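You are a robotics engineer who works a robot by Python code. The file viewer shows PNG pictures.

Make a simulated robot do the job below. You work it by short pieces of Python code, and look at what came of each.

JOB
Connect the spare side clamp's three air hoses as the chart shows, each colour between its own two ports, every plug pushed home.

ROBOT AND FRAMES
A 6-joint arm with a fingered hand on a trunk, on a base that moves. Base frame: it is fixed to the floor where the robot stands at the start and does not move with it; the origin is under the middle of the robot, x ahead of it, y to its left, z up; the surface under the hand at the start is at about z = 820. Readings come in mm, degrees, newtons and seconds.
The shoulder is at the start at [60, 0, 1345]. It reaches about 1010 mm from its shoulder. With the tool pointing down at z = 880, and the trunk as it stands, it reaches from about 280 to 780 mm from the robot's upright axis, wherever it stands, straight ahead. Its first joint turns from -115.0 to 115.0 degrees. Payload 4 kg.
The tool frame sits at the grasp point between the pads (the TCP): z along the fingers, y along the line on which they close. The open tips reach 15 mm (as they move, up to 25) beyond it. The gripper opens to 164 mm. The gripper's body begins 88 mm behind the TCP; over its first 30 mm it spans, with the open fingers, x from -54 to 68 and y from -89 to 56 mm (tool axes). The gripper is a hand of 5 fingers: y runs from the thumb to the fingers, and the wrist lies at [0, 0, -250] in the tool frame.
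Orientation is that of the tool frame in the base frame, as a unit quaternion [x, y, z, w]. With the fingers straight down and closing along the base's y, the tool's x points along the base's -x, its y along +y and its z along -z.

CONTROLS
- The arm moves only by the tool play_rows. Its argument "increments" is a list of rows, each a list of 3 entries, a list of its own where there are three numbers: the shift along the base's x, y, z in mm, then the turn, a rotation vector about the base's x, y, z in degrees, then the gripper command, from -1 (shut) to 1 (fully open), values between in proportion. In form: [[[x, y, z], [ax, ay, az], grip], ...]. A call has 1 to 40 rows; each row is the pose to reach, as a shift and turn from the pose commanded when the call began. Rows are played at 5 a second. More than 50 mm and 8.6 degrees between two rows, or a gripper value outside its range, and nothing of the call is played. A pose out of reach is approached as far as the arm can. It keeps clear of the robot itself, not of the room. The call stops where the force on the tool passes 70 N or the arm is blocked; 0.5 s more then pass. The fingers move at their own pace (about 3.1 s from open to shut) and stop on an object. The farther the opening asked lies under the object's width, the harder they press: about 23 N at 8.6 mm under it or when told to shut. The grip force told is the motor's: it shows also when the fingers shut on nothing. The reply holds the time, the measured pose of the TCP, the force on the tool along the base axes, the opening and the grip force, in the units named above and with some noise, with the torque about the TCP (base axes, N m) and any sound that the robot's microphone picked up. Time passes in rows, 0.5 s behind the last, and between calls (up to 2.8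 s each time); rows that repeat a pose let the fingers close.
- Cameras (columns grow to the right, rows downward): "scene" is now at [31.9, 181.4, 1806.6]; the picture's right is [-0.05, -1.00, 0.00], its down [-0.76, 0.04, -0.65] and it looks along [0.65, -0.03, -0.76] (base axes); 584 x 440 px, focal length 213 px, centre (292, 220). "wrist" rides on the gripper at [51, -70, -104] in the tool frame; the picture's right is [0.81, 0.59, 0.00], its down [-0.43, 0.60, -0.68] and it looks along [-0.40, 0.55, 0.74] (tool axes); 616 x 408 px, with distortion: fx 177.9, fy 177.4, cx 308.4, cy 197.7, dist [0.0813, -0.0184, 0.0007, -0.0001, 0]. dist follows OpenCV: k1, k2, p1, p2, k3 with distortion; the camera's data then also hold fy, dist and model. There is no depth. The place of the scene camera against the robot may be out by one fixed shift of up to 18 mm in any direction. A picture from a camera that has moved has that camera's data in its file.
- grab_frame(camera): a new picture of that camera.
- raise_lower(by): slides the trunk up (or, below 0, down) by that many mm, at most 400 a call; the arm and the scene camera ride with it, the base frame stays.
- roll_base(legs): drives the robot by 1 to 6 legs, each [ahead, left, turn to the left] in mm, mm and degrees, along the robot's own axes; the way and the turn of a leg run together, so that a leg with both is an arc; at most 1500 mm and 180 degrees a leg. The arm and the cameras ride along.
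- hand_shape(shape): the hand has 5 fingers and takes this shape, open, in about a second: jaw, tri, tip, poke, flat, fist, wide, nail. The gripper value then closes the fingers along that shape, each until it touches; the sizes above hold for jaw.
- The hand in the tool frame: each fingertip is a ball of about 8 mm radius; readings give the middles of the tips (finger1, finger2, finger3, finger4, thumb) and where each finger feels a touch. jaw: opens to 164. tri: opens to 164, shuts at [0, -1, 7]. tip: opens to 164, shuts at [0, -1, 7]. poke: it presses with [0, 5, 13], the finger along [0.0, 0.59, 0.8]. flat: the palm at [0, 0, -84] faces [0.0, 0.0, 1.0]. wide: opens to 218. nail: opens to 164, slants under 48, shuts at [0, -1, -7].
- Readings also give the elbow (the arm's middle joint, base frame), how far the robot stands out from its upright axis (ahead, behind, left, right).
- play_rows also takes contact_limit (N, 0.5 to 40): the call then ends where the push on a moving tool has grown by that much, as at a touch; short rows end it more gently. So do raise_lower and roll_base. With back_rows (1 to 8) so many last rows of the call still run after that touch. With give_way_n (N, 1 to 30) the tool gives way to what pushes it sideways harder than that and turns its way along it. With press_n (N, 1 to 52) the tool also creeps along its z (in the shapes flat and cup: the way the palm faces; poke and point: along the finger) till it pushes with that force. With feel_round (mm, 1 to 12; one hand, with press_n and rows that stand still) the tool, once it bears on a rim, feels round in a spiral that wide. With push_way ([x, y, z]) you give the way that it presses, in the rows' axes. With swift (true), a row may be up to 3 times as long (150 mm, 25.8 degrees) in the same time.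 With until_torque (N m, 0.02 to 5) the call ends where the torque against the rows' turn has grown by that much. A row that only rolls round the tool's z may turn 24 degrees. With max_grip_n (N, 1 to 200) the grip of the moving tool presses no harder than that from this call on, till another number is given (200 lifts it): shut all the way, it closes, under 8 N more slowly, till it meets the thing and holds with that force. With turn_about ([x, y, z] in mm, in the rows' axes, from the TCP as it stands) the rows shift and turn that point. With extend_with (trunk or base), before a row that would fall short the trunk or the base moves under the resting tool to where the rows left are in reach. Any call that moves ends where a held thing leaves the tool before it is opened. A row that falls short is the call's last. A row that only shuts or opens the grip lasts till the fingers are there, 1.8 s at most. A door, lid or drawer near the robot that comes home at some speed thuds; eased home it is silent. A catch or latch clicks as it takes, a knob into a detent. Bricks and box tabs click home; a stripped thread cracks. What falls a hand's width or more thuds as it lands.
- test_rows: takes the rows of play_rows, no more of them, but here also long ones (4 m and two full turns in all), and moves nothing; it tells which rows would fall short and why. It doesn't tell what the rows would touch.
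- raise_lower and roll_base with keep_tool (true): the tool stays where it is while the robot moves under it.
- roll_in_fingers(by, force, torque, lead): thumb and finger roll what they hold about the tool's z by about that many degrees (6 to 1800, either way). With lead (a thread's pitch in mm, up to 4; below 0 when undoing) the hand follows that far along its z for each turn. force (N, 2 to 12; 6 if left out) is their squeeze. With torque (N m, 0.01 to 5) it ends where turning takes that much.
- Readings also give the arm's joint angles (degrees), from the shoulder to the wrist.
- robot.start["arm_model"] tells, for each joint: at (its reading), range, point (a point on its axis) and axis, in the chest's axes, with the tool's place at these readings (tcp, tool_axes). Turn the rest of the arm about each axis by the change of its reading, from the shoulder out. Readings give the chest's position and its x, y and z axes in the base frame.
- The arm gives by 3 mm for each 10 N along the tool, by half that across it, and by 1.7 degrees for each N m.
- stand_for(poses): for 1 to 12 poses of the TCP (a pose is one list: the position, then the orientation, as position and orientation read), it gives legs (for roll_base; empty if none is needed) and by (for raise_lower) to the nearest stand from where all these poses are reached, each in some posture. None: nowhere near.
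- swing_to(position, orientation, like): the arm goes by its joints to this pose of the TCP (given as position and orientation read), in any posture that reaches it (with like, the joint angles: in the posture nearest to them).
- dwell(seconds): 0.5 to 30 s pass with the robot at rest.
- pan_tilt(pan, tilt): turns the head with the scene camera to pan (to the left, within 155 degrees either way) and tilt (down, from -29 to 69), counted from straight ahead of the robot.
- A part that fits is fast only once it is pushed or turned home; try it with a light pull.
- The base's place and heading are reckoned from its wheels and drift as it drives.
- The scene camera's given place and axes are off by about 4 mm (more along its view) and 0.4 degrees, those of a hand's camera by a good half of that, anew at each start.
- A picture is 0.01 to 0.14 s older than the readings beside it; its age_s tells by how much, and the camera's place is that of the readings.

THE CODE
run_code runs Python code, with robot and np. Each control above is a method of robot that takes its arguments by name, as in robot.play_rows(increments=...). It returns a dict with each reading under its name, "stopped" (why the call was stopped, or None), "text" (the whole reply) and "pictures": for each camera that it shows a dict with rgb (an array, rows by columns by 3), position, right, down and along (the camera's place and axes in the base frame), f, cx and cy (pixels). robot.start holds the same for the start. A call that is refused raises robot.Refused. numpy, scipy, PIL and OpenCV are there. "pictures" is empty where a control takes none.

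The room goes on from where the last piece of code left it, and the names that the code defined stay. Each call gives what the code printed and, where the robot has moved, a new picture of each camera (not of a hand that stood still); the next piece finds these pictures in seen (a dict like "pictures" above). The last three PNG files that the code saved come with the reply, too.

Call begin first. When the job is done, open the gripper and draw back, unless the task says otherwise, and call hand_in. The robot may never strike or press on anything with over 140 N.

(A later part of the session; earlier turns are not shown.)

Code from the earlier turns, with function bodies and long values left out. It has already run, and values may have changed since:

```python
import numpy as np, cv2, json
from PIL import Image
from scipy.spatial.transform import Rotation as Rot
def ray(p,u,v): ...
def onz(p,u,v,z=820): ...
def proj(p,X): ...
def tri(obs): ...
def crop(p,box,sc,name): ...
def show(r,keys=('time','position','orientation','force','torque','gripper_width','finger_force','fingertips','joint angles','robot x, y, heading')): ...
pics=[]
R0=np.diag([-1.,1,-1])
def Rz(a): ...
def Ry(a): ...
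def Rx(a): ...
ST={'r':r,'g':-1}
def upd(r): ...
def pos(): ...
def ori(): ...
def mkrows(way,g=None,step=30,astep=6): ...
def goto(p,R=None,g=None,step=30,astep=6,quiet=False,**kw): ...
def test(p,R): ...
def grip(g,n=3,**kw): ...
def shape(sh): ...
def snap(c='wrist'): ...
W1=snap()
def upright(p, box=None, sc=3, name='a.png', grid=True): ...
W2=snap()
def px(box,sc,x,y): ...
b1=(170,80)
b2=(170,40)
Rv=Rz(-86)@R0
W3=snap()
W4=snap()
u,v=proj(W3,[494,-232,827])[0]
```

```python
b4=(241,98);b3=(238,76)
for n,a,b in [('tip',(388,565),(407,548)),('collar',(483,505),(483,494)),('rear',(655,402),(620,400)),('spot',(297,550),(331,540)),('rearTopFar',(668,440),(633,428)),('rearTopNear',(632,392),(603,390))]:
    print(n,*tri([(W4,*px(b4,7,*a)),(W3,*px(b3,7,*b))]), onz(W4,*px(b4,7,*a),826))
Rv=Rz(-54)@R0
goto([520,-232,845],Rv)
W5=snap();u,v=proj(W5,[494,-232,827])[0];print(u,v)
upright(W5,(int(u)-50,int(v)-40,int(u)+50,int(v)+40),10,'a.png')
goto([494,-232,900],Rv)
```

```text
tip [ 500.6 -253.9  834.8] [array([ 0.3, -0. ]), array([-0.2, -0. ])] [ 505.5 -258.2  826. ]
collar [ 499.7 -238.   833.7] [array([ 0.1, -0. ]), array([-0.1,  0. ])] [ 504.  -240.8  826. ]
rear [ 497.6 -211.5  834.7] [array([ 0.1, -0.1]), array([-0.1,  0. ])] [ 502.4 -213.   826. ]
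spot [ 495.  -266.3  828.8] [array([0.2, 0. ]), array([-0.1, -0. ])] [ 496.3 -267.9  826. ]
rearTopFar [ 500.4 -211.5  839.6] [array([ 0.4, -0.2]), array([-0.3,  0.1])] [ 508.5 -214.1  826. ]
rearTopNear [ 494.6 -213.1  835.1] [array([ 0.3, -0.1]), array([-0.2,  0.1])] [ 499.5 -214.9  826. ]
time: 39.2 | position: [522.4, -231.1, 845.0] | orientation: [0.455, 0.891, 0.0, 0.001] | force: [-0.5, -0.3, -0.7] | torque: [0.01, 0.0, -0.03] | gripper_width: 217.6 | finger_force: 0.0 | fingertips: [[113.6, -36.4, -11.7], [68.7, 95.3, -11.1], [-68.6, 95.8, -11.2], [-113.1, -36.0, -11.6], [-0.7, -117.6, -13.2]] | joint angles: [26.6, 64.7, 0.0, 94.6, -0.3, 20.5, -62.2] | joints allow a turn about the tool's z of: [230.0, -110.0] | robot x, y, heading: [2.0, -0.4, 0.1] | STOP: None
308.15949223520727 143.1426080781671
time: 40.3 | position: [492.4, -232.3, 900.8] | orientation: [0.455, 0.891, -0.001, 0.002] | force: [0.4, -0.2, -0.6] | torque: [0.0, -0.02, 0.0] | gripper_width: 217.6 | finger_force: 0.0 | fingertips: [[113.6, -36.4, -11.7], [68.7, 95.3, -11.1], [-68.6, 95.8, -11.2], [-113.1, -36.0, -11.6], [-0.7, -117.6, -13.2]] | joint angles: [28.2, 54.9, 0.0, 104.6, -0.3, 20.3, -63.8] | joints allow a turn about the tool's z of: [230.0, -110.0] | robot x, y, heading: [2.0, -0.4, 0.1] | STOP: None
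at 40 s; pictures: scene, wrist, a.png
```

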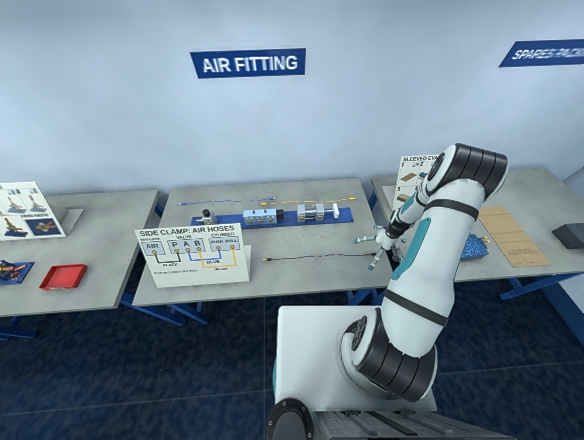

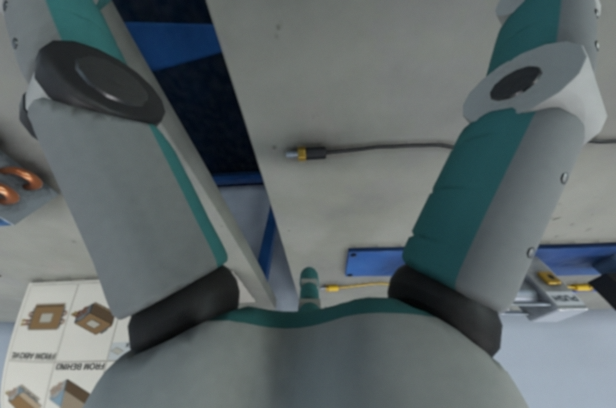

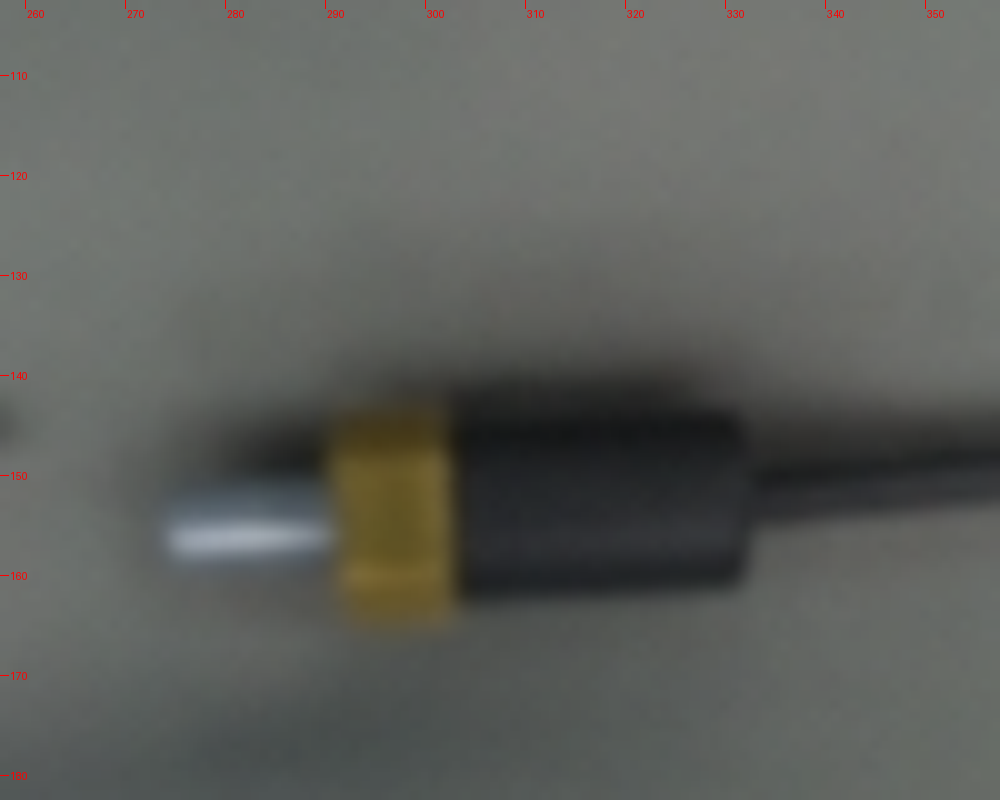

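```python
Rv=Rz(10)@R0
goto([520,0,1000],Rz(-20)@R0,quiet=True)
goto([540,150,1020],Rx(0)@Rv)
W6=snap();upright(W6,None,2,'a.png')
goto([600,230,1020],Rz(20)@R0)
W7=snap();upright(W7,None,2,'b.png')
S2=snap('scene');upright(S2,(120,180,330,310),6,'c.png')
```

```text
time: 44.9 | position: [538.9, 149.8, 1018.8] | orientation: [-0.091, 0.996, -0.002, -0.002] | force: [0.5, -0.7, -0.5] | torque: [0.01, 0.03, -0.05] | gripper_width: 217.6 | finger_force: 0.1 | fingertips: [[113.6, -36.4, -11.7], [68.7, 95.3, -11.1], [-68.6, 95.8, -11.2], [-113.1, -36.0, -11.6], [-0.7, -117.6, -13.2]] | joint angles: [-17.4, 39.5, 0.0, 108.5, -0.5, 32.2, -82.6] | joints allow a turn about the tool's z of: [250.0, -90.0] | robot x, y, heading: [2.0, -0.4, 0.1] | STOP: None
time: 46.3 | position: [598.9, 227.1, 1022.0] | orientation: [-0.174, 0.985, 0.002, 0.001] | force: [0.3, -0.5, 0.4] | torque: [0.01, -0.02, 0.0] | gripper_width: 217.6 | finger_force: 0.1 | fingertips: [[113.6, -36.4, -11.7], [68.7, 95.3, -11.1], [-68.6, 95.8, -11.2], [-113.1, -36.0, -11.6], [-0.7, -117.6, -13.2]] | joint angles: [-22.8, 47.8, 0.0, 91.2, 0.4, 40.7, -87.5] | joints allow a turn about the tool's z of: [260.0, -80.0] | robot x, y, heading: [2.0, -0.4, 0.1] | STOP: None
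at 46 s; pictures: scene, wrist, a.png, b.png, c.png
```

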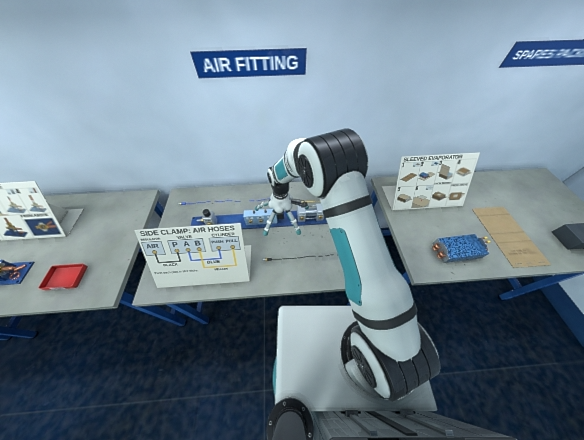

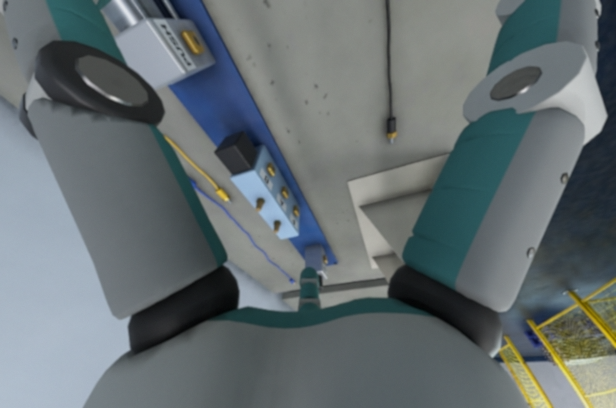

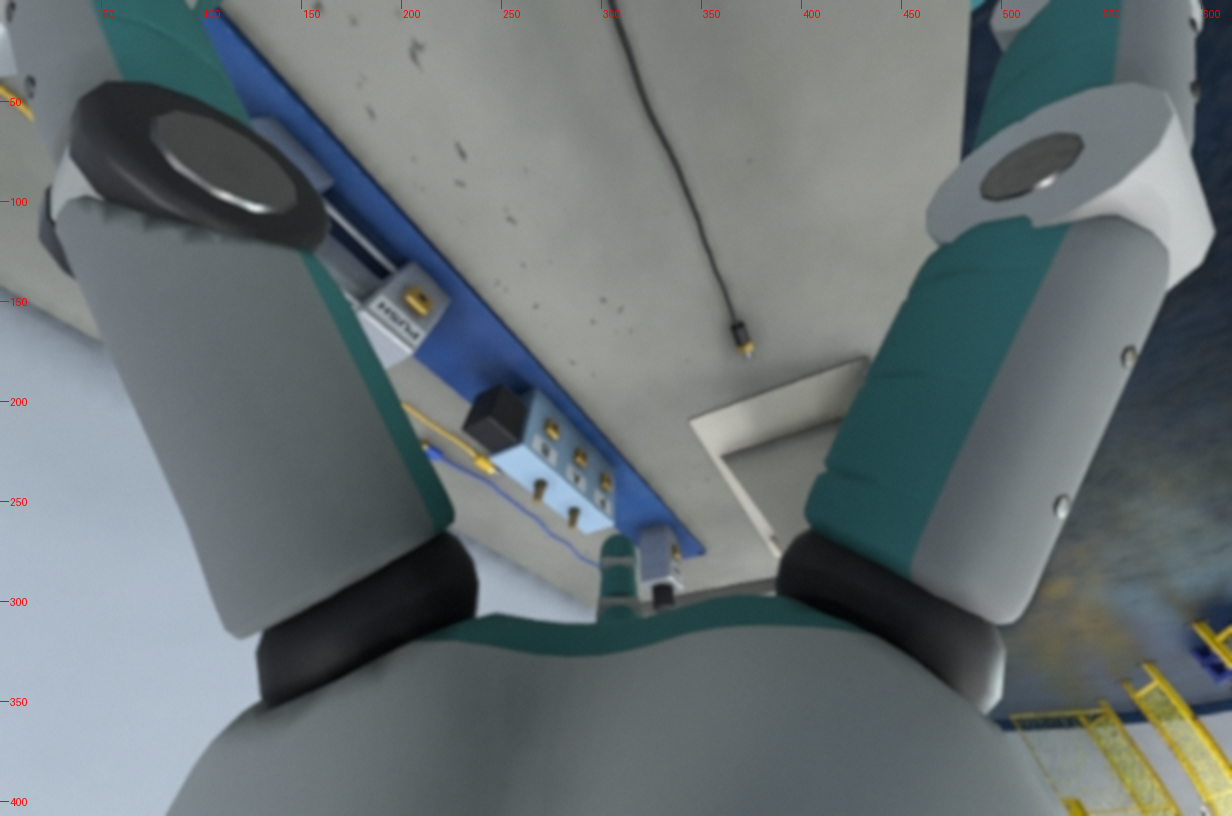

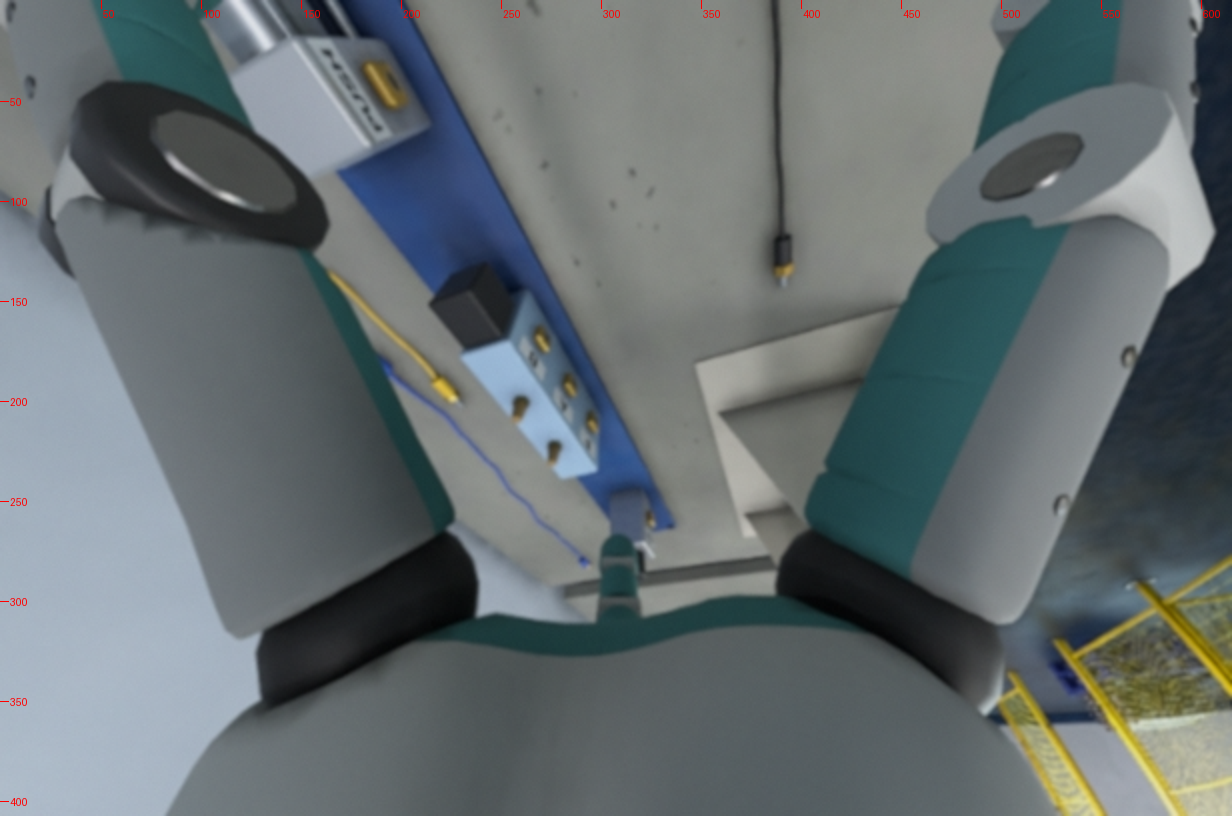

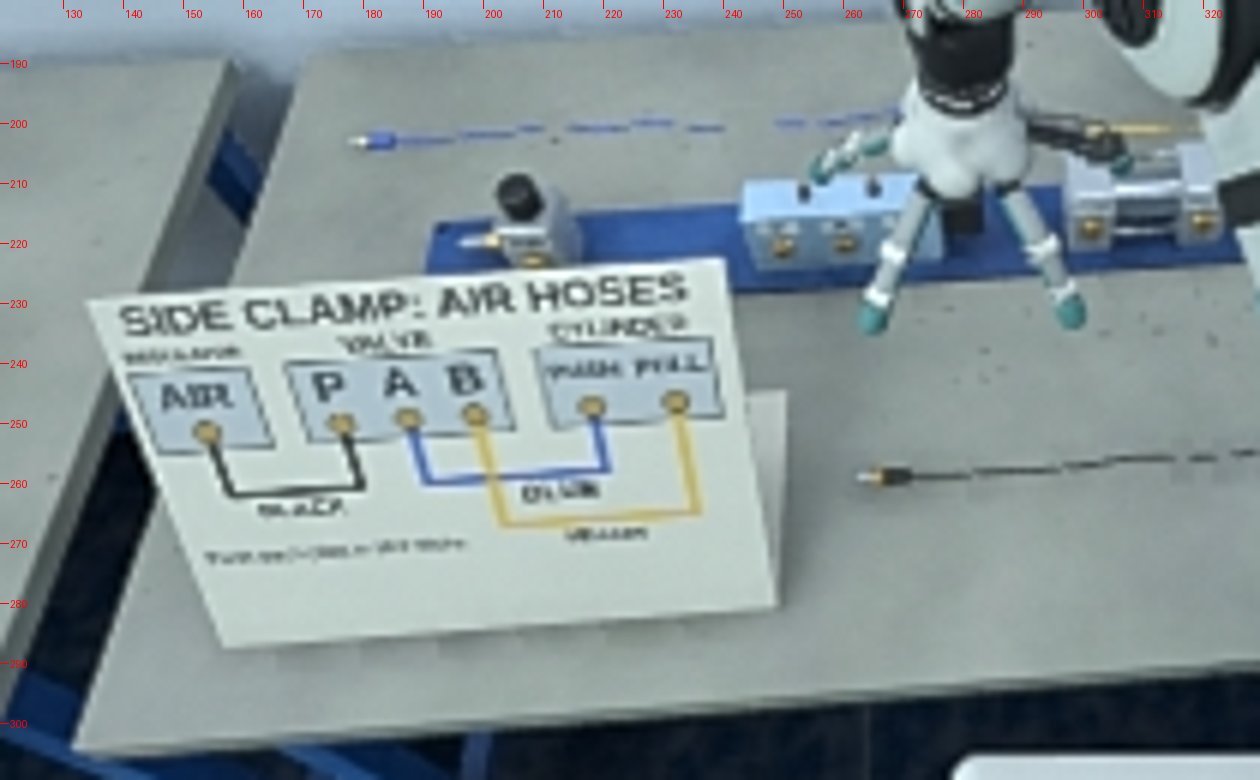

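```python
z0=(0,0)
for n,a,b in [('foot BR',(690,422),(696,362)),('gusset tip',(722,457),(720,413)),('foot BL',(778,556),(745,537)),('B',(553,428),(543,338)),('A',(582,455),(571,384)),('P',(607,480),(594,423)),('valve top FR',(525,441),(510,338)),('valve top BR',(492,458),(462,353)),('valve top FL',(613,525),(597,468)),('valve top BL',(585,533),(560,477)),('sil1',(537,497),(517,415)),('sil2',(572,523),(552,460)),('blk plug',(741,335),(783,250)),('air',(677,551),(652,519)),('valve bot FR',(537,390),(528,292))]:
    print(n,*tri([(W6,*px(z0,2,*a)),(W7,*px(z0,2,*b))]))
bs=(120,180)
BL=onz(S2,*px(bs,6,224,647));BR=onz(S2,*px(bs,6,779,606));print(BL,BR,onz(S2,*px(bs,6,787,391)))
e=(BL-BR)/np.linalg.norm(BL-BR)
for B,q in [(BL,(86,300)),(BR,(722,258))]:
    o,d=ray(S2,*px(bs,6,*q)); print(o+d*((B-o)@e)/(d@e))
```

```text
foot BR [559.  388.1 828.8] [array([-0.4, -0.2]), array([0.4, 0.3])]
gusset tip [542.  476.4 824.6] [array([-0., -0.]), array([0., 0.])]
foot BL [527.4 851.9 804.6] [array([0.1, 0.1]), array([-0.1, -0.2])]
B [684.5 293.  868.4] [array([-0.2, -0.1]), array([0.3, 0.1])]
A [684.  354.1 861. ] [array([0., 0.]), array([-0., -0.])]
P [682.1 417.2 857.5] [array([0.3, 0.2]), array([-0.3, -0.3])]
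valve top FR [692.8 266.3 903.8] [array([-0.4, -0.1]), array([0.4, 0.2])]
valve top BR [726.1 263.5 914.2] [array([-0.8, -0.1]), array([1. , 0.3])]
valve top FL [676.6 422.5 916.2] [array([-0.1, -0.1]), array([0.1, 0.1])]
valve top BL [722.6 436.9 908.8] [array([-0.3, -0.1]), array([0.3, 0.2])]
sil1 [709.9 320.3 928.3] [array([0., 0.]), array([-0., -0.])]
sil2 [711.  390.2 921.8] [array([0.2, 0.1]), array([-0.3, -0.2])]
blk plug [477.7 291.8 830.2] [array([-0.3, -0.2]), array([0.3, 0.2])]
air [663.6 630.3 863.8] [array([0.3, 0.4]), array([-0.3, -0.4])]
valve bot FR [692.9 265.7 831.6] [array([-0., -0.]), array([ 0., -0.])]
[329.8 805.3 820. ] [361.7 385.8 820. ] [550.2 400.3 820. ]
[ 479.3  816.7 1078.6]
[ 506.8  396.8 1088.2]
at 46 s; pictures: none, as the robot has not moved
```

```python
CT=dict(position=np.array([51,-70,-104.]),f=177.9,fy=177.4,cx=308.4,cy=197.7,dist=W1['dist'])
# exact camera pose in the tool frame from a reading
w=snap(); Rn=ori(); pn=pos()
CT['position']=Rn.T@(w['position']-pn)
for k in ['right','down','along']: CT[k]=Rn.T@w[k]
print({k:np.round(v,3).tolist() for k,v in CT.items()})
def onplane(p,u,v,n,c=0):
    o,d=ray(p,u,v); n=np.array(n,float); return o+d*(c-o@n)/(d@n)
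def az(a): return [-np.sin(np.radians(a)),np.cos(np.radians(a)),0]
for n,a,q in [('f2 tip',54,(335,187)),('f2 j',54,(352,207)),('f2 j',54,(385,240)),('f2 base',54,(392,290)),('th tip',-90,(290,163)),('th j',-90,(240,172)),('th b',-90,(190,295)),('f1 j',-18,(485,115)),('f1 j2',-18,(505,15)),('f1 b',-18,(445,295))]:
    X=onplane(CT,*q,az(a)); print(n,X,'r',np.hypot(*X[:2]).round(1))
print(proj(CT,[[9,12.1,7.4],[-8.1,12.9,6.5],[0,-16.5,6.2],[-112.2,-36,-9.7],[111.7,-36.3,-9.7]]))
Image.fromarray(pics[0]).resize((1232,816),Image.BICUBIC).save('a.png')
```

```text
{'position': [50.607, -69.407, -106.485], 'f': 177.9, 'fy': 177.4, 'cx': 308.4, 'cy': 197.7, 'dist': [0.081, -0.018, 0.001, -0.0, 0.0], 'right': [0.808, 0.589, 0.001], 'down': [-0.432, 0.594, -0.679], 'along': [-0.4, 0.548, 0.735]}
f2 tip [13.5 18.6  7.2] r 22.9
f2 j [ 20.3  27.9 -12.3] r 34.5
f2 j [ 31.4  43.3 -37.1] r 53.5
f2 base [ 26.8  36.8 -68.9] r 45.5
th tip [  0.  -22.3   3.5] r 22.3
th j [  0.  -50.6 -41.2] r 50.6
th b [  0.  -47.9 -89.6] r 47.9
f1 j [ 79.  -25.7 -52.5] r 83.1
f1 j2 [102.2 -33.2 -20.9] r 107.5
f1 b [ 49.1 -16.  -90.6] r 51.6
[[326.1 184.4]
 [309.7 194.9]
 [295.3 166.5]
 [174.5 227.1]
 [514.1 -17.6]]
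at 46 s; pictures: a.png
```

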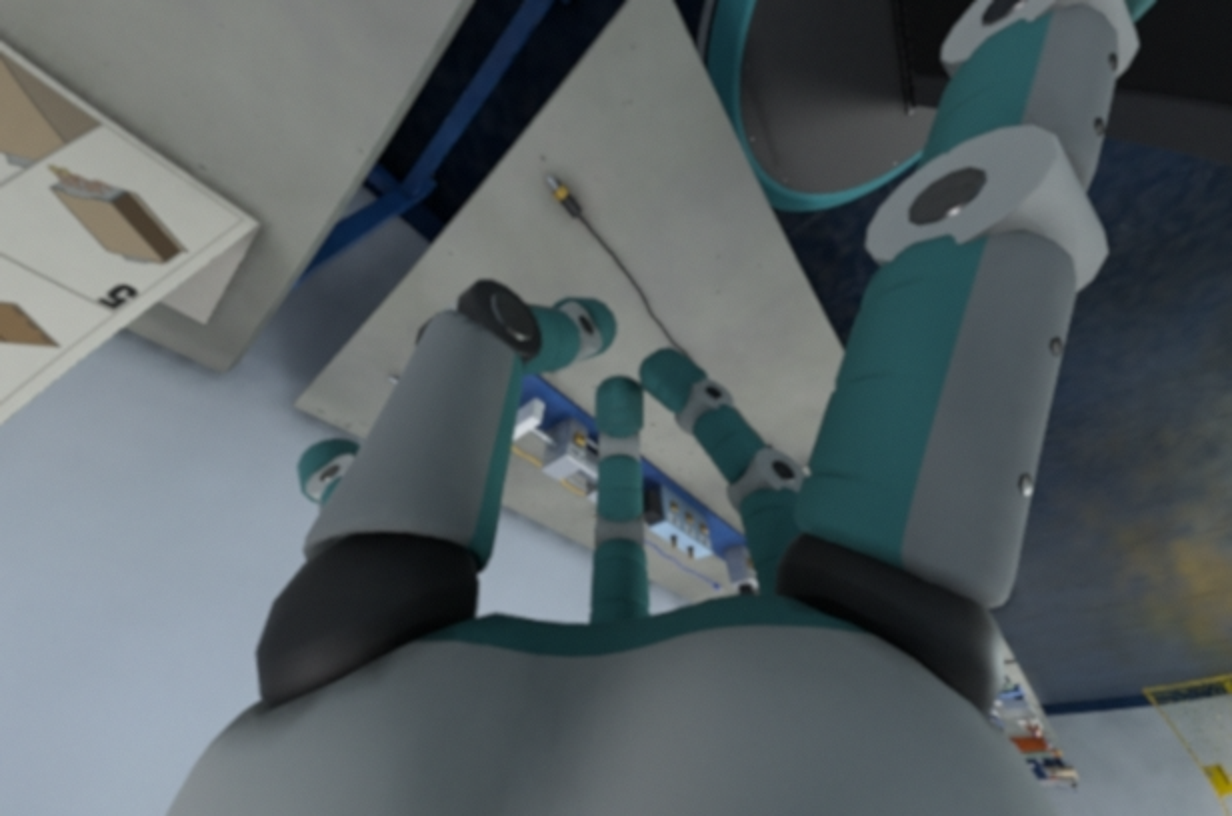

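```python
def rest(t=0.5):
    return upd(robot.dwell(seconds=t))
def goto(p,R=None,g=None,step=30,astep=6,quiet=False,hold=2,**kw):
    R=ori() if R is None else R
    if g is not None: ST['g']=g
    while True:
        rows=mkrows([(p,R)],None,step,astep)
        last=len(rows)<=40-hold
        rows=rows+[rows[-1]]*hold if last else rows[:38]+[rows[37]]*2
        r=upd(robot.play_rows(increments=rows,**kw))
        if last or r['stopped']: break
    if not quiet or r['stopped']: show(r)
    return r
def show(r):
    print('t',r['time'],'pos',r['position'],'F',r.get('mean force',r['force']),'T',r['torque'],'w',r['gripper_width'],'gf',r['finger_force'],'q',r['joint angles'],'STOP',r['stopped'])
    for l in r['text'].split('\n'):
        if l.split(':')[0] not in ('time','position','orientation','force','mean force','torque','gripper_width','finger_force','shape','fingertips','joint angles','elbow',"joints allow a turn about the tool's z of",'trunk travel left (down, up)','robot x, y, heading','stands out','chest position','chest axes','head pan, tilt'): print('   >>',l)
rest()
goto([540,0,1170],Rz(-54)@R0)
r=upd(robot.roll_base(legs=[[0,290,0],[100,0,0]]));print(r['text'])
```

```text
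t 50.2 pos [542.5, 3.6, 1169.6] F [-0.09, -0.18, 0.09] T [0.01, 0.02, -0.01] w 217.6 gf 0.0 q [-0.1, 19.7, 0.0, 112.7, 0.2, 47.7, -36.0] STOP None
time: 53.6
position: [641.8, 288.7, 1169.2]
orientation: [0.457, 0.889, 0.0, -0.002]
force: [-0.4, -0.3, -0.1]
torque: [0.02, 0.0, 0.02]
gripper_width: 217.6
finger_force: 0.0
shape: wide
fingertips: [[113.6, -36.4, -11.7], [68.7, 95.3, -11.1], [-68.6, 95.8, -11.2], [-113.1, -36.0, -11.6], [-0.7, -117.6, -13.2]]
joint angles: [-0.1, 19.8, 0.0, 112.5, 0.2, 47.7, -36.0]
elbow: [317.5, 287.8, 1665.8]
trunk travel left (down, up): [-873.0, 117.0]
robot x, y, heading: [102.9, 289.5, -0.4]
stands out: [672.0, 327.0, 308.0, 308.0]
chest position: [103.8, 291.6, 1344.3]
chest axes: [[1.0, -0.0075, -0.0019], [0.0075, 1.0, -0.0009], [0.0019, 0.0008, 1.0]]
head pan, tilt: [0.0, 55.1]
at 54 s; pictures: scene, wrist
```

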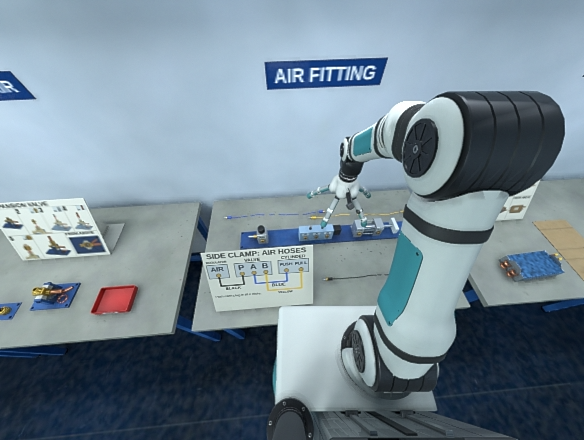

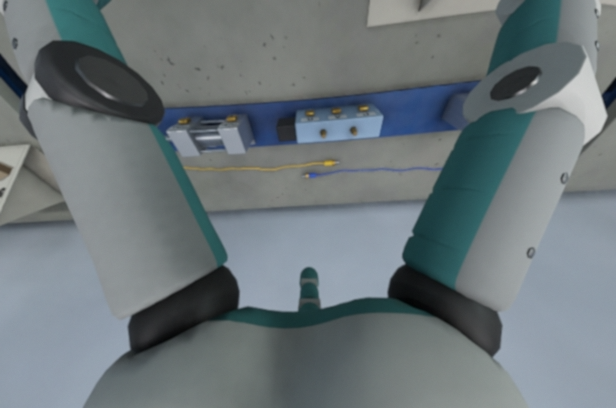

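```python
V=[]
def view(p,R,**kw):
    r=goto(p,R,quiet=True,hold=3,**kw)
    w=snap(); w['tcp']=pos(); w['R']=ori(); V.append(w)
    print(len(V)-1,'err',pos()-np.array(p),np.round(np.degrees(Rot.from_matrix(ori()@R.T).as_rotvec()),2),'q',r['joint angles'],'camT',ori().T@(w['position']-pos()))
    return w
view([630,300,1000],Rz(-54)@R0)
view([635,310,950],Rz(-54)@R0)
view([640,250,950],Rz(-20)@R0)
view([630,200,950],Ry(-15)@Rz(-20)@R0)
view([630,130,950],Rz(-54)@R0)
view([620,80,920],Ry(-30)@Rz(-54)@R0)
view([630,60,950],Rz(-10)@R0)
view([630,140,950],Rz(-100)@R0)
view([630,270,960],Rz(-90)@R0)
Image.fromarray(np.vstack([np.hstack([V[3*i+j]['rgb'][:300,100:520] for j in range(3)]) for i in range(3)])).save('a.png')
```

```text
0 err [-0.1  0.9  0.7] [ 0.1 -0.1 -0. ] q [-1.6, 38.8, 0.0, 114.4, 0.2, 26.5, -35.2] camT [  50.3  -71.  -104.5]
1 err [ 1.  -0.4  0.7] [ 0.1 -0.1 -0. ] q [-2.5, 46.5, 0.0, 111.0, 0.2, 22.3, -34.3] camT [  49.5  -72.7 -104.3]
2 err [-0.5 -1.1 -1.3] [-0.2  0.1 -0. ] q [4.4, 47.2, 0.0, 109.6, -0.5, 23.4, -74.3] camT [  52.2  -70.4 -105.1]
3 err [0.8 5.1 0. ] [ 0.2  1.8 -0.3] q [11.4, 43.9, 0.0, 120.2, 44.7, 4.0, -126.0] camT [  51.8  -71.  -104.1]
4 err [-0.9  0.6 -0.7] [-0.5 -0.1  0.1] q [18.3, 48.2, 0.0, 107.1, -0.9, 24.5, -54.0] camT [  49.3  -69.7 -105.5]
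5 err [ 6.2 24.3 13.6] [-0.2 13.7  0.2] q [24.9, 47.9, 0.0, 116.3, 82.8, 7.0, -143.3] camT [  50.8  -70.6 -104.4]
6 err [-0.5 -1.9 -0.6] [0.  0.2 0. ] q [25.8, 50.7, 0.0, 101.2, -0.1, 28.4, -106.1] camT [  51.2  -69.5 -104. ]
7 err [-1.3  1.8  1. ] [ 0.   0.  -0.1] q [17.1, 47.7, 0.0, 107.9, -0.2, 24.3, -7.2] camT [  50.1  -69.5 -105.4]
8 err [ 1.6  2.3 -0.4] [-0.2 -0.2 -0. ] q [1.8, 44.7, 0.0, 112.5, -0.1, 22.4, -2.1] camT [  50.9  -71.5 -105.4]
at 73 s; pictures: scene, wrist, a.png
```

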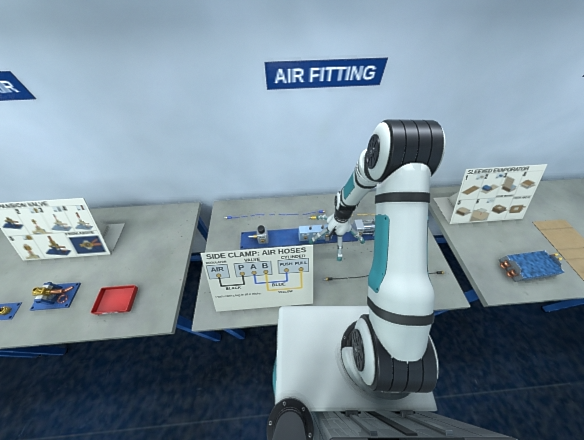

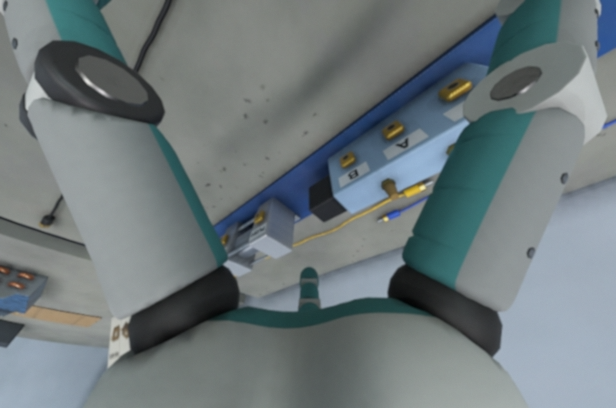

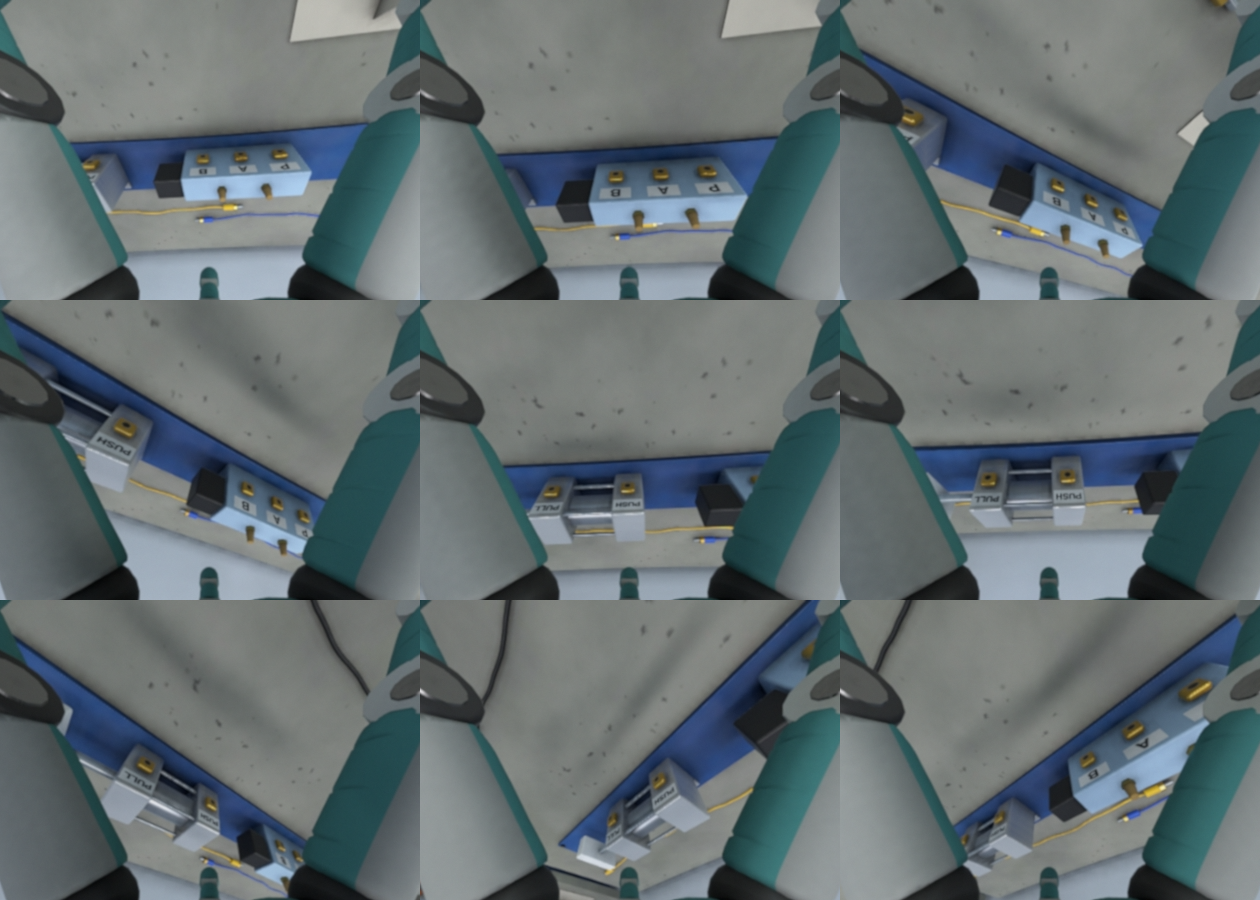

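```python
for i in range(6):
    r=rest(0.5); w=snap()
    print(r['position'],r['orientation'],w['position'],np.round(w['along'],4).tolist(),r['chest position'],r['joint angles'])
goto([620,230,1000],Rz(-54)@R0)
r=upd(robot.raise_lower(by=-150,keep_tool=True)); print(r['text'])
for i in range(4):
    r=rest(0.5); w=snap()
    print(r['position'],r['orientation'],w['position'],np.round(w['along'],4).tolist(),r['chest position'],r['joint angles'])
```

```text
[631.6, 271.9, 959.9] [0.707, 0.707, 0.0, 0.002] [ 559.8  323.1 1064.9] [0.5521, -0.3984, -0.7324] [102.2, 290.7, 1344.9] [1.8, 44.7, 0.0, 112.5, -0.1, 22.4, -2.2]
[631.6, 271.9, 959.9] [0.707, 0.707, 0.0, 0.002] [ 559.8  323.2 1064.9] [0.5522, -0.3984, -0.7323] [102.2, 290.7, 1344.9] [1.8, 44.7, 0.0, 112.5, -0.1, 22.4, -2.2]
[631.6, 271.9, 959.8] [0.707, 0.707, 0.0, 0.002] [ 559.8  323.2 1064.9] [0.5521, -0.3984, -0.7324] [102.2, 290.7, 1344.9] [1.8, 44.7, 0.0, 112.5, -0.1, 22.4, -2.2]
[631.6, 271.9, 959.9] [0.707, 0.707, 0.0, 0.002] [ 559.8  323.2 1064.9] [0.5522, -0.3984, -0.7323] [102.2, 290.7, 1344.9] [1.8, 44.7, 0.0, 112.5, -0.1, 22.4, -2.2]
[631.6, 271.9, 959.8] [0.707, 0.707, 0.0, 0.002] [ 559.8  323.2 1064.9] [0.5522, -0.3984, -0.7324] [102.2, 290.7, 1344.9] [1.8, 44.7, 0.0, 112.5, -0.1, 22.4, -2.2]
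[631.6, 271.9, 959.8] [0.707, 0.707, 0.0, 0.002] [ 559.8  323.2 1064.9] [0.5522, -0.3984, -0.7324] [102.2, 290.7, 1344.9] [1.8, 44.7, 0.0, 112.5, -0.1, 22.4, -2.2]
t 77.4 pos [619.6, 225.4, 1000.9] F [-0.45, -0.33, 0.01] T [-0.01, -0.02, -0.04] w 217.6 gf 0.1 q [7.6, 38.3, 0.0, 115.4, 0.2, 26.1, -44.6] STOP None
time: 80.3
position: [619.1, 225.5, 1001.0]
orientation: [0.452, 0.892, 0.0, 0.0]
force: [0.5, 0.3, -1.3]
torque: [0.05, 0.0, 0.0]
gripper_width: 217.6
finger_force: 0.1
shape: wide
fingertips: [[113.6, -36.4, -11.7], [68.7, 95.3, -11.1], [-68.6, 95.8, -11.2], [-113.1, -36.0, -11.6], [-0.7, -117.6, -13.2]]
joint angles: [7.6, 19.4, 0.0, 116.5, 0.1, 44.0, -44.3]
elbow: [314.5, 270.2, 1516.2]
trunk travel left (down, up): [-723.0, 267.0]
robot x, y, heading: [102.9, 289.5, -0.4]
stands out: [650.0, 328.0, 308.0, 308.0]
chest position: [99.8, 291.5, 1195.5]
chest axes: [[1.0, -0.0074, -0.0012], [0.0074, 1.0, -0.0006], [0.0013, 0.0006, 1.0]]
head pan, tilt: [0.0, 55.1]
[620.5, 226.8, 1000.7] [0.452, 0.892, 0.0, 0.0] [ 532.2  225.1 1106. ] [0.6785, 0.0036, -0.7346] [99.8, 291.5, 1195.5] [7.5, 19.4, 0.0, 116.6, 0.1, 43.9, -44.2]
[620.5, 226.7, 1000.6] [0.452, 0.892, 0.0, 0.0] [ 532.2  225.1 1105.9] [0.6785, 0.0036, -0.7345] [99.8, 291.5, 1195.5] [7.5, 19.4, 0.0, 116.6, 0.1, 43.9, -44.2]
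[620.5, 226.8, 1000.6] [0.452, 0.892, 0.0, 0.0] [ 532.2  225.1 1105.9] [0.6785, 0.0036, -0.7345] [99.8, 291.5, 1195.5] [7.5, 19.4, 0.0, 116.6, 0.1, 43.9, -44.2]
[620.5, 226.7, 1000.5] [0.452, 0.892, 0.0, 0.0] [ 532.2  225.1 1105.8] [0.6785, 0.0036, -0.7346] [99.8, 291.5, 1195.5] [7.5, 19.4, 0.0, 116.6, 0.1, 43.9, -44.2]
at 82 s; pictures: scene, wrist
```

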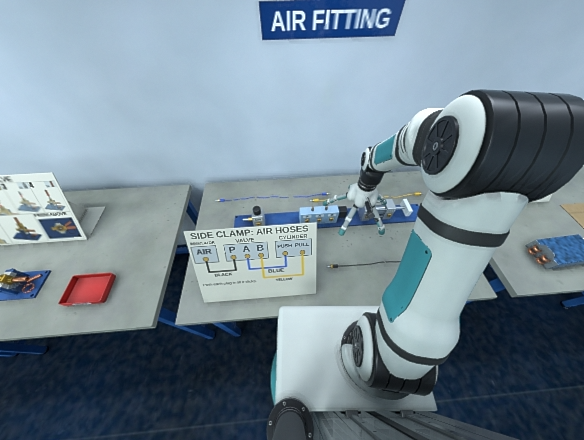

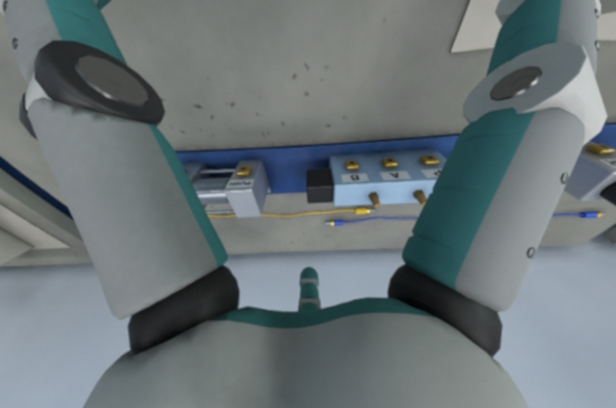

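```python
V=[]
def view(p,R,**kw):
    r=goto(p,R,quiet=True,hold=3,**kw); r=rest(1.0)
    w=snap(); w['tcp']=pos(); w['R']=ori(); V.append(w)
    print(len(V)-1,'err',pos()-np.array(p),np.round(np.degrees(Rot.from_matrix(ori()@R.T).as_rotvec()),2),'q',r['joint angles'],'camT',ori().T@(w['position']-pos()))
    return w
view([635,310,950],Rz(-54)@R0)
view([640,270,950],Rz(-10)@R0)
view([650,250,920],Ry(-28)@Rz(-30)@R0)
view([640,170,915],Ry(-30)@Rz(-54)@R0)
view([640,70,915],Ry(-30)@Rz(-54)@R0)
view([640,60,950],Rz(0)@R0)
view([640,100,950],Rz(-54)@R0)
view([640,140,950],Rz(-110)@R0)
view([640,280,960],Rz(-90)@R0)
view([620,200,1050],Rz(-54)@R0)
Image.fromarray(np.vstack([np.hstack([V[3*i+j]['rgb'][:300,100:520] for j in range(3)]) for i in range(3)])).save('a.png')
```

```text
0 err [-3.3  0.7  2.7] [-0.1  0.1 -0.4] q [-2.9, 26.0, 0.0, 115.5, -0.2, 38.6, -33.1] camT [  50.2  -70.2 -104.9]
1 err [ 3.  -0.3 -2. ] [0.1 0.3 0. ] q [2.2, 27.8, 0.0, 113.3, 0.2, 39.1, -82.8] camT [  52.1  -70.8 -104.5]
2 err [-1.9  2.9  4.5] [-1.1  4.5  2.7] q [5.5, 24.0, 0.0, 130.4, 51.9, 3.4, -120.2] camT [  50.4  -71.6 -104.7]
3 err [0.5 4.6 1.6] [-0.8  1.3  2.5] q [17.6, 25.8, 0.0, 131.7, 118.0, 10.2, -172.8] camT [  50.5  -68.4 -105.6]
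4 err [ 1.5 -0.5  1.2] [ 0.4 -0.   0.2] q [31.5, 30.0, 0.0, 124.6, 91.9, 15.7, -156.4] camT [  51.3  -70.4 -103.6]
5 err [-1.5  0.2 -0.1] [ 0.  -0.2 -0.1] q [25.3, 32.9, 0.0, 104.2, 0.3, 42.5, -115.9] camT [  51.6  -69.5 -104.2]
6 err [1.5 1.4 0.1] [-0.1  0.1 -0. ] q [21.0, 31.4, 0.0, 106.7, 0.0, 42.1, -57.4] camT [  51.6  -70.4 -105.3]
7 err [-1.3  0.6 -0.3] [-0.1  0.1  0.1] q [17.0, 29.5, 0.0, 110.0, 0.0, 40.3, 2.5] camT [  50.6  -70.1 -105.1]
8 err [ 0.5 -2.5 -0.3] [ 0.1 -0.2  0.2] q [1.1, 25.8, 0.0, 114.2, 0.2, 39.6, -1.9] camT [  52.4  -69.5 -105.6]
9 err [2.5 3.5 0.7] [ 0.1 -0.1 -0.1] q [10.5, 15.1, 0.0, 113.8, 0.1, 50.9, -46.9] camT [  49.8  -71.5 -104.9]
at 114 s; pictures: scene, wrist, a.png
```

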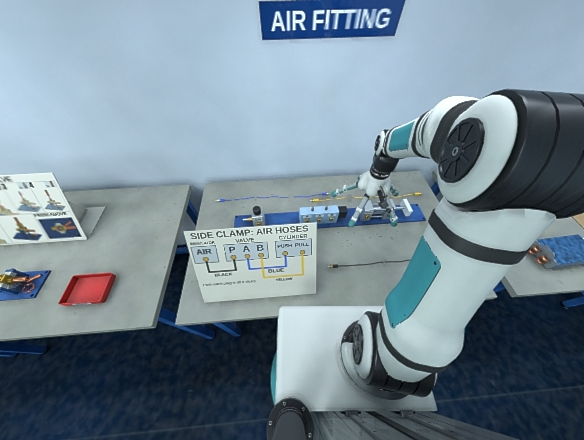

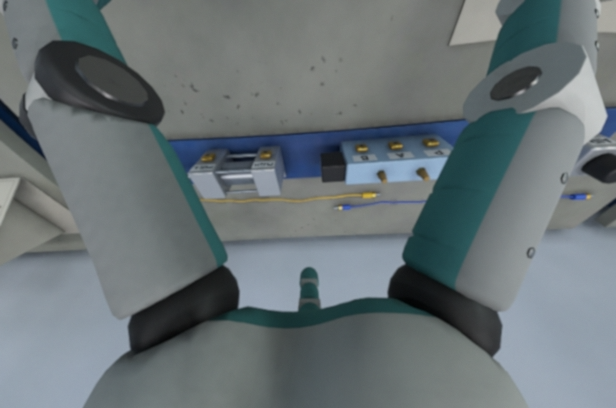

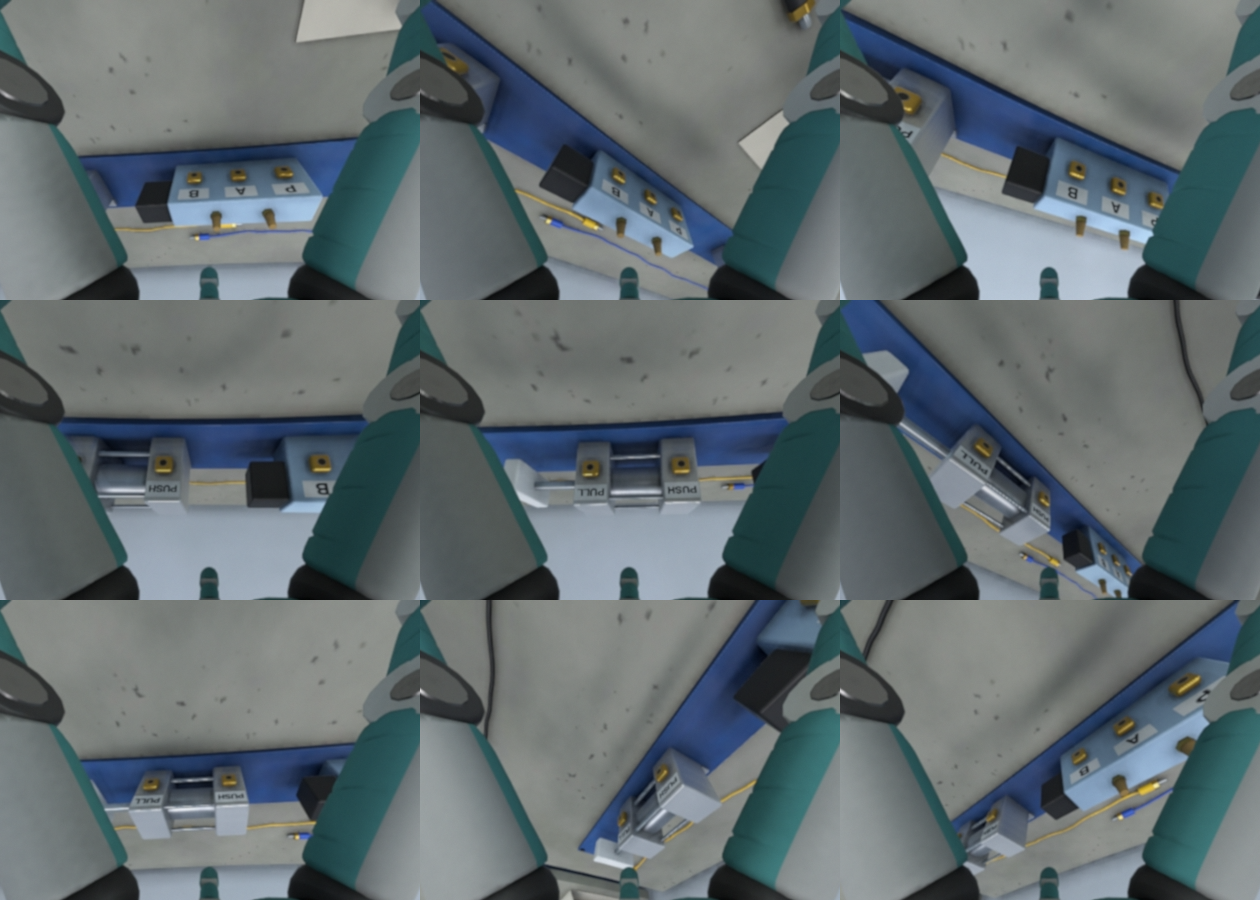

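```python
from scipy import ndimage as ndi
from scipy.optimize import least_squares
np.set_printoptions(precision=2)
def blobs(p,s1=1.2,s2=4,th=5):
    g=p['rgb'].astype(float).mean(2)
    d=ndi.gaussian_filter(g,s2)-ndi.gaussian_filter(g,s1)
    mx=(d==ndi.maximum_filter(d,7))&(d>th)
    out=[]
    for v,u in zip(*np.nonzero(mx)):
        if 4<u<611 and 4<v<403:
            w=np.clip(d[v-4:v+5,u-4:u+5]-0.5*d[v,u],0,None)
            yy,xx=np.mgrid[-4:5,-4:5]
            out.append((u+(w*xx).sum()/w.sum(),v+(w*yy).sum()/w.sum(),d[v,u]))
    return np.array(out)
def hole(p,X,rad=5):
    u,v=proj(p,X)[0]
    if not(10<u<605 and 10<v<398): return None
    rgb=p['rgb'].astype(float)
    br=ndi.gaussian_filter(rgb[...,0]-rgb[...,2],3)
    g=rgb[...,0]
    cl=ndi.grey_closing(ndi.gaussian_filter(g,.6),size=(9,9))-ndi.gaussian_filter(g,.8)
    sc=cl*(br>15)
    iu,iv=int(round(u)),int(round(v)); sub=sc[iv-rad:iv+rad+1,iu-rad:iu+rad+1]
    if sub.max()<15: return None
    a,b=np.unravel_index(sub.argmax(),sub.shape); iv+=a-rad; iu+=b-rad
    w=np.clip(cl[iv-4:iv+5,iu-4:iu+5]-0.55*cl[iv,iu],0,None)
    lab,_=ndi.label(w>0); w=w*(lab==lab[4,4])
    yy,xx=np.mgrid[-4:5,-4:5]
    return iu+(w*xx).sum()/w.sum(),iv+(w*yy).sum()/w.sum()
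pts=[]
for i,w in enumerate(V):
    for u,v,a in blobs(w):
        o,d=ray(w,u,v)
        if d[2]>-.2: continue
        X=onz(w,u,v,821)
        if 540<X[0]<672-0.066*(X[1]-100) and -50<X[1]<370 and 175<u<450: pts.append((i,u,v,a,*X))
pts=np.array(pts)
from scipy.cluster.hierarchy import fclusterdata
lab=fclusterdata(pts[:,4:6],6,criterion='distance',method='complete')
tracks=[]
for l in set(lab):
    m=pts[lab==l]
    if len(set(m[:,0]))==len(m) and len(m)>=4:
        tracks.append([(int(a[0]),a[1],a[2]) for a in m]); print(len(m),m[:,4:6].mean(0),m[:,4:6].std(0),tri([(V[int(a[0])],a[1],a[2]) for a in m])[0])
H0=dict(PULL=[692.5,29.5,871],PUSH=[686,128.7,871],B=[682,295,868],A=[678,355,868],P=[674,415,868])
tiles=[]
HO={}
from PIL import ImageDraw
for n,X in H0.items():
    row=[];HO[n]=[]
    for i,w in enumerate(V):
        h=hole(w,X,7); u,v=proj(w,X)[0]
        im=Image.fromarray(w['rgb']).crop((int(u)-15,int(v)-15,int(u)+15,int(v)+15)).resize((150,150),Image.BICUBIC)
        if h:
            HO[n].append((i,*h)); x,y=(h[0]-int(u)+15.5)*5,(h[1]-int(v)+15.5)*5
            ImageDraw.Draw(im).ellipse([x-2,y-2,x+2,y+2],fill='red')
        row.append(np.array(im))
    tiles.append(np.hstack(row))
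Image.fromarray(np.vstack(tiles)).save('a.png')
```

```text
6 [628.77 280.91] [0.52 1.68] [629.71 281.4  818.44]
7 [641.05 258.52] [1.01 1.63] [641.52 258.71 819.99]
5 [569.67 248.35] [0.64 1.83] [569.72 248.66 818.1 ]
6 [582.   243.83] [0.58 1.67] [582.15 243.82 819.71]
7 [598.23 222.9 ] [0.54 1.28] [598.18 222.93 821.07]
6 [568.71 223.4 ] [0.74 1.94] [568.72 223.55 819.44]
5 [578.87 206.93] [0.75 1.36] [578.86 206.98 821.  ]
7 [613.29 117.97] [0.88 1.66] [614.17 117.67 818.13]
7 [625.35 149.35] [0.79 1.3 ] [625.51 149.48 820.68]
8 [655.22 153.65] [0.92 1.61] [655.36 153.73 820.86]
8 [637.85 185.69] [0.72 1.24] [638.12 185.87 820.48]
4 [591.33   1.83] [0.72 1.53] [592.09   0.67 817.7 ]
4 [603.39   6.18] [0.89 1.47] [604.37   5.05 817.6 ]
5 [641.7  -13.21] [1.28 1.81] [643.64 -15.72 816.29]
5 [628.84  -1.67] [1.12 1.8 ] [630.42  -3.85 816.5 ]
5 [654.79  30.07] [1.37 1.75] [656.91  28.56 816.49]
4 [649.39  58.63] [1.11 1.35] [651.29  58.19 817.87]
6 [617.51  69.8 ] [1.01 1.73] [618.36  68.97 817.98]
7 [631.4   83.25] [1.04 1.61] [632.57  82.49 818.06]
at 114 s; pictures: a.png
```

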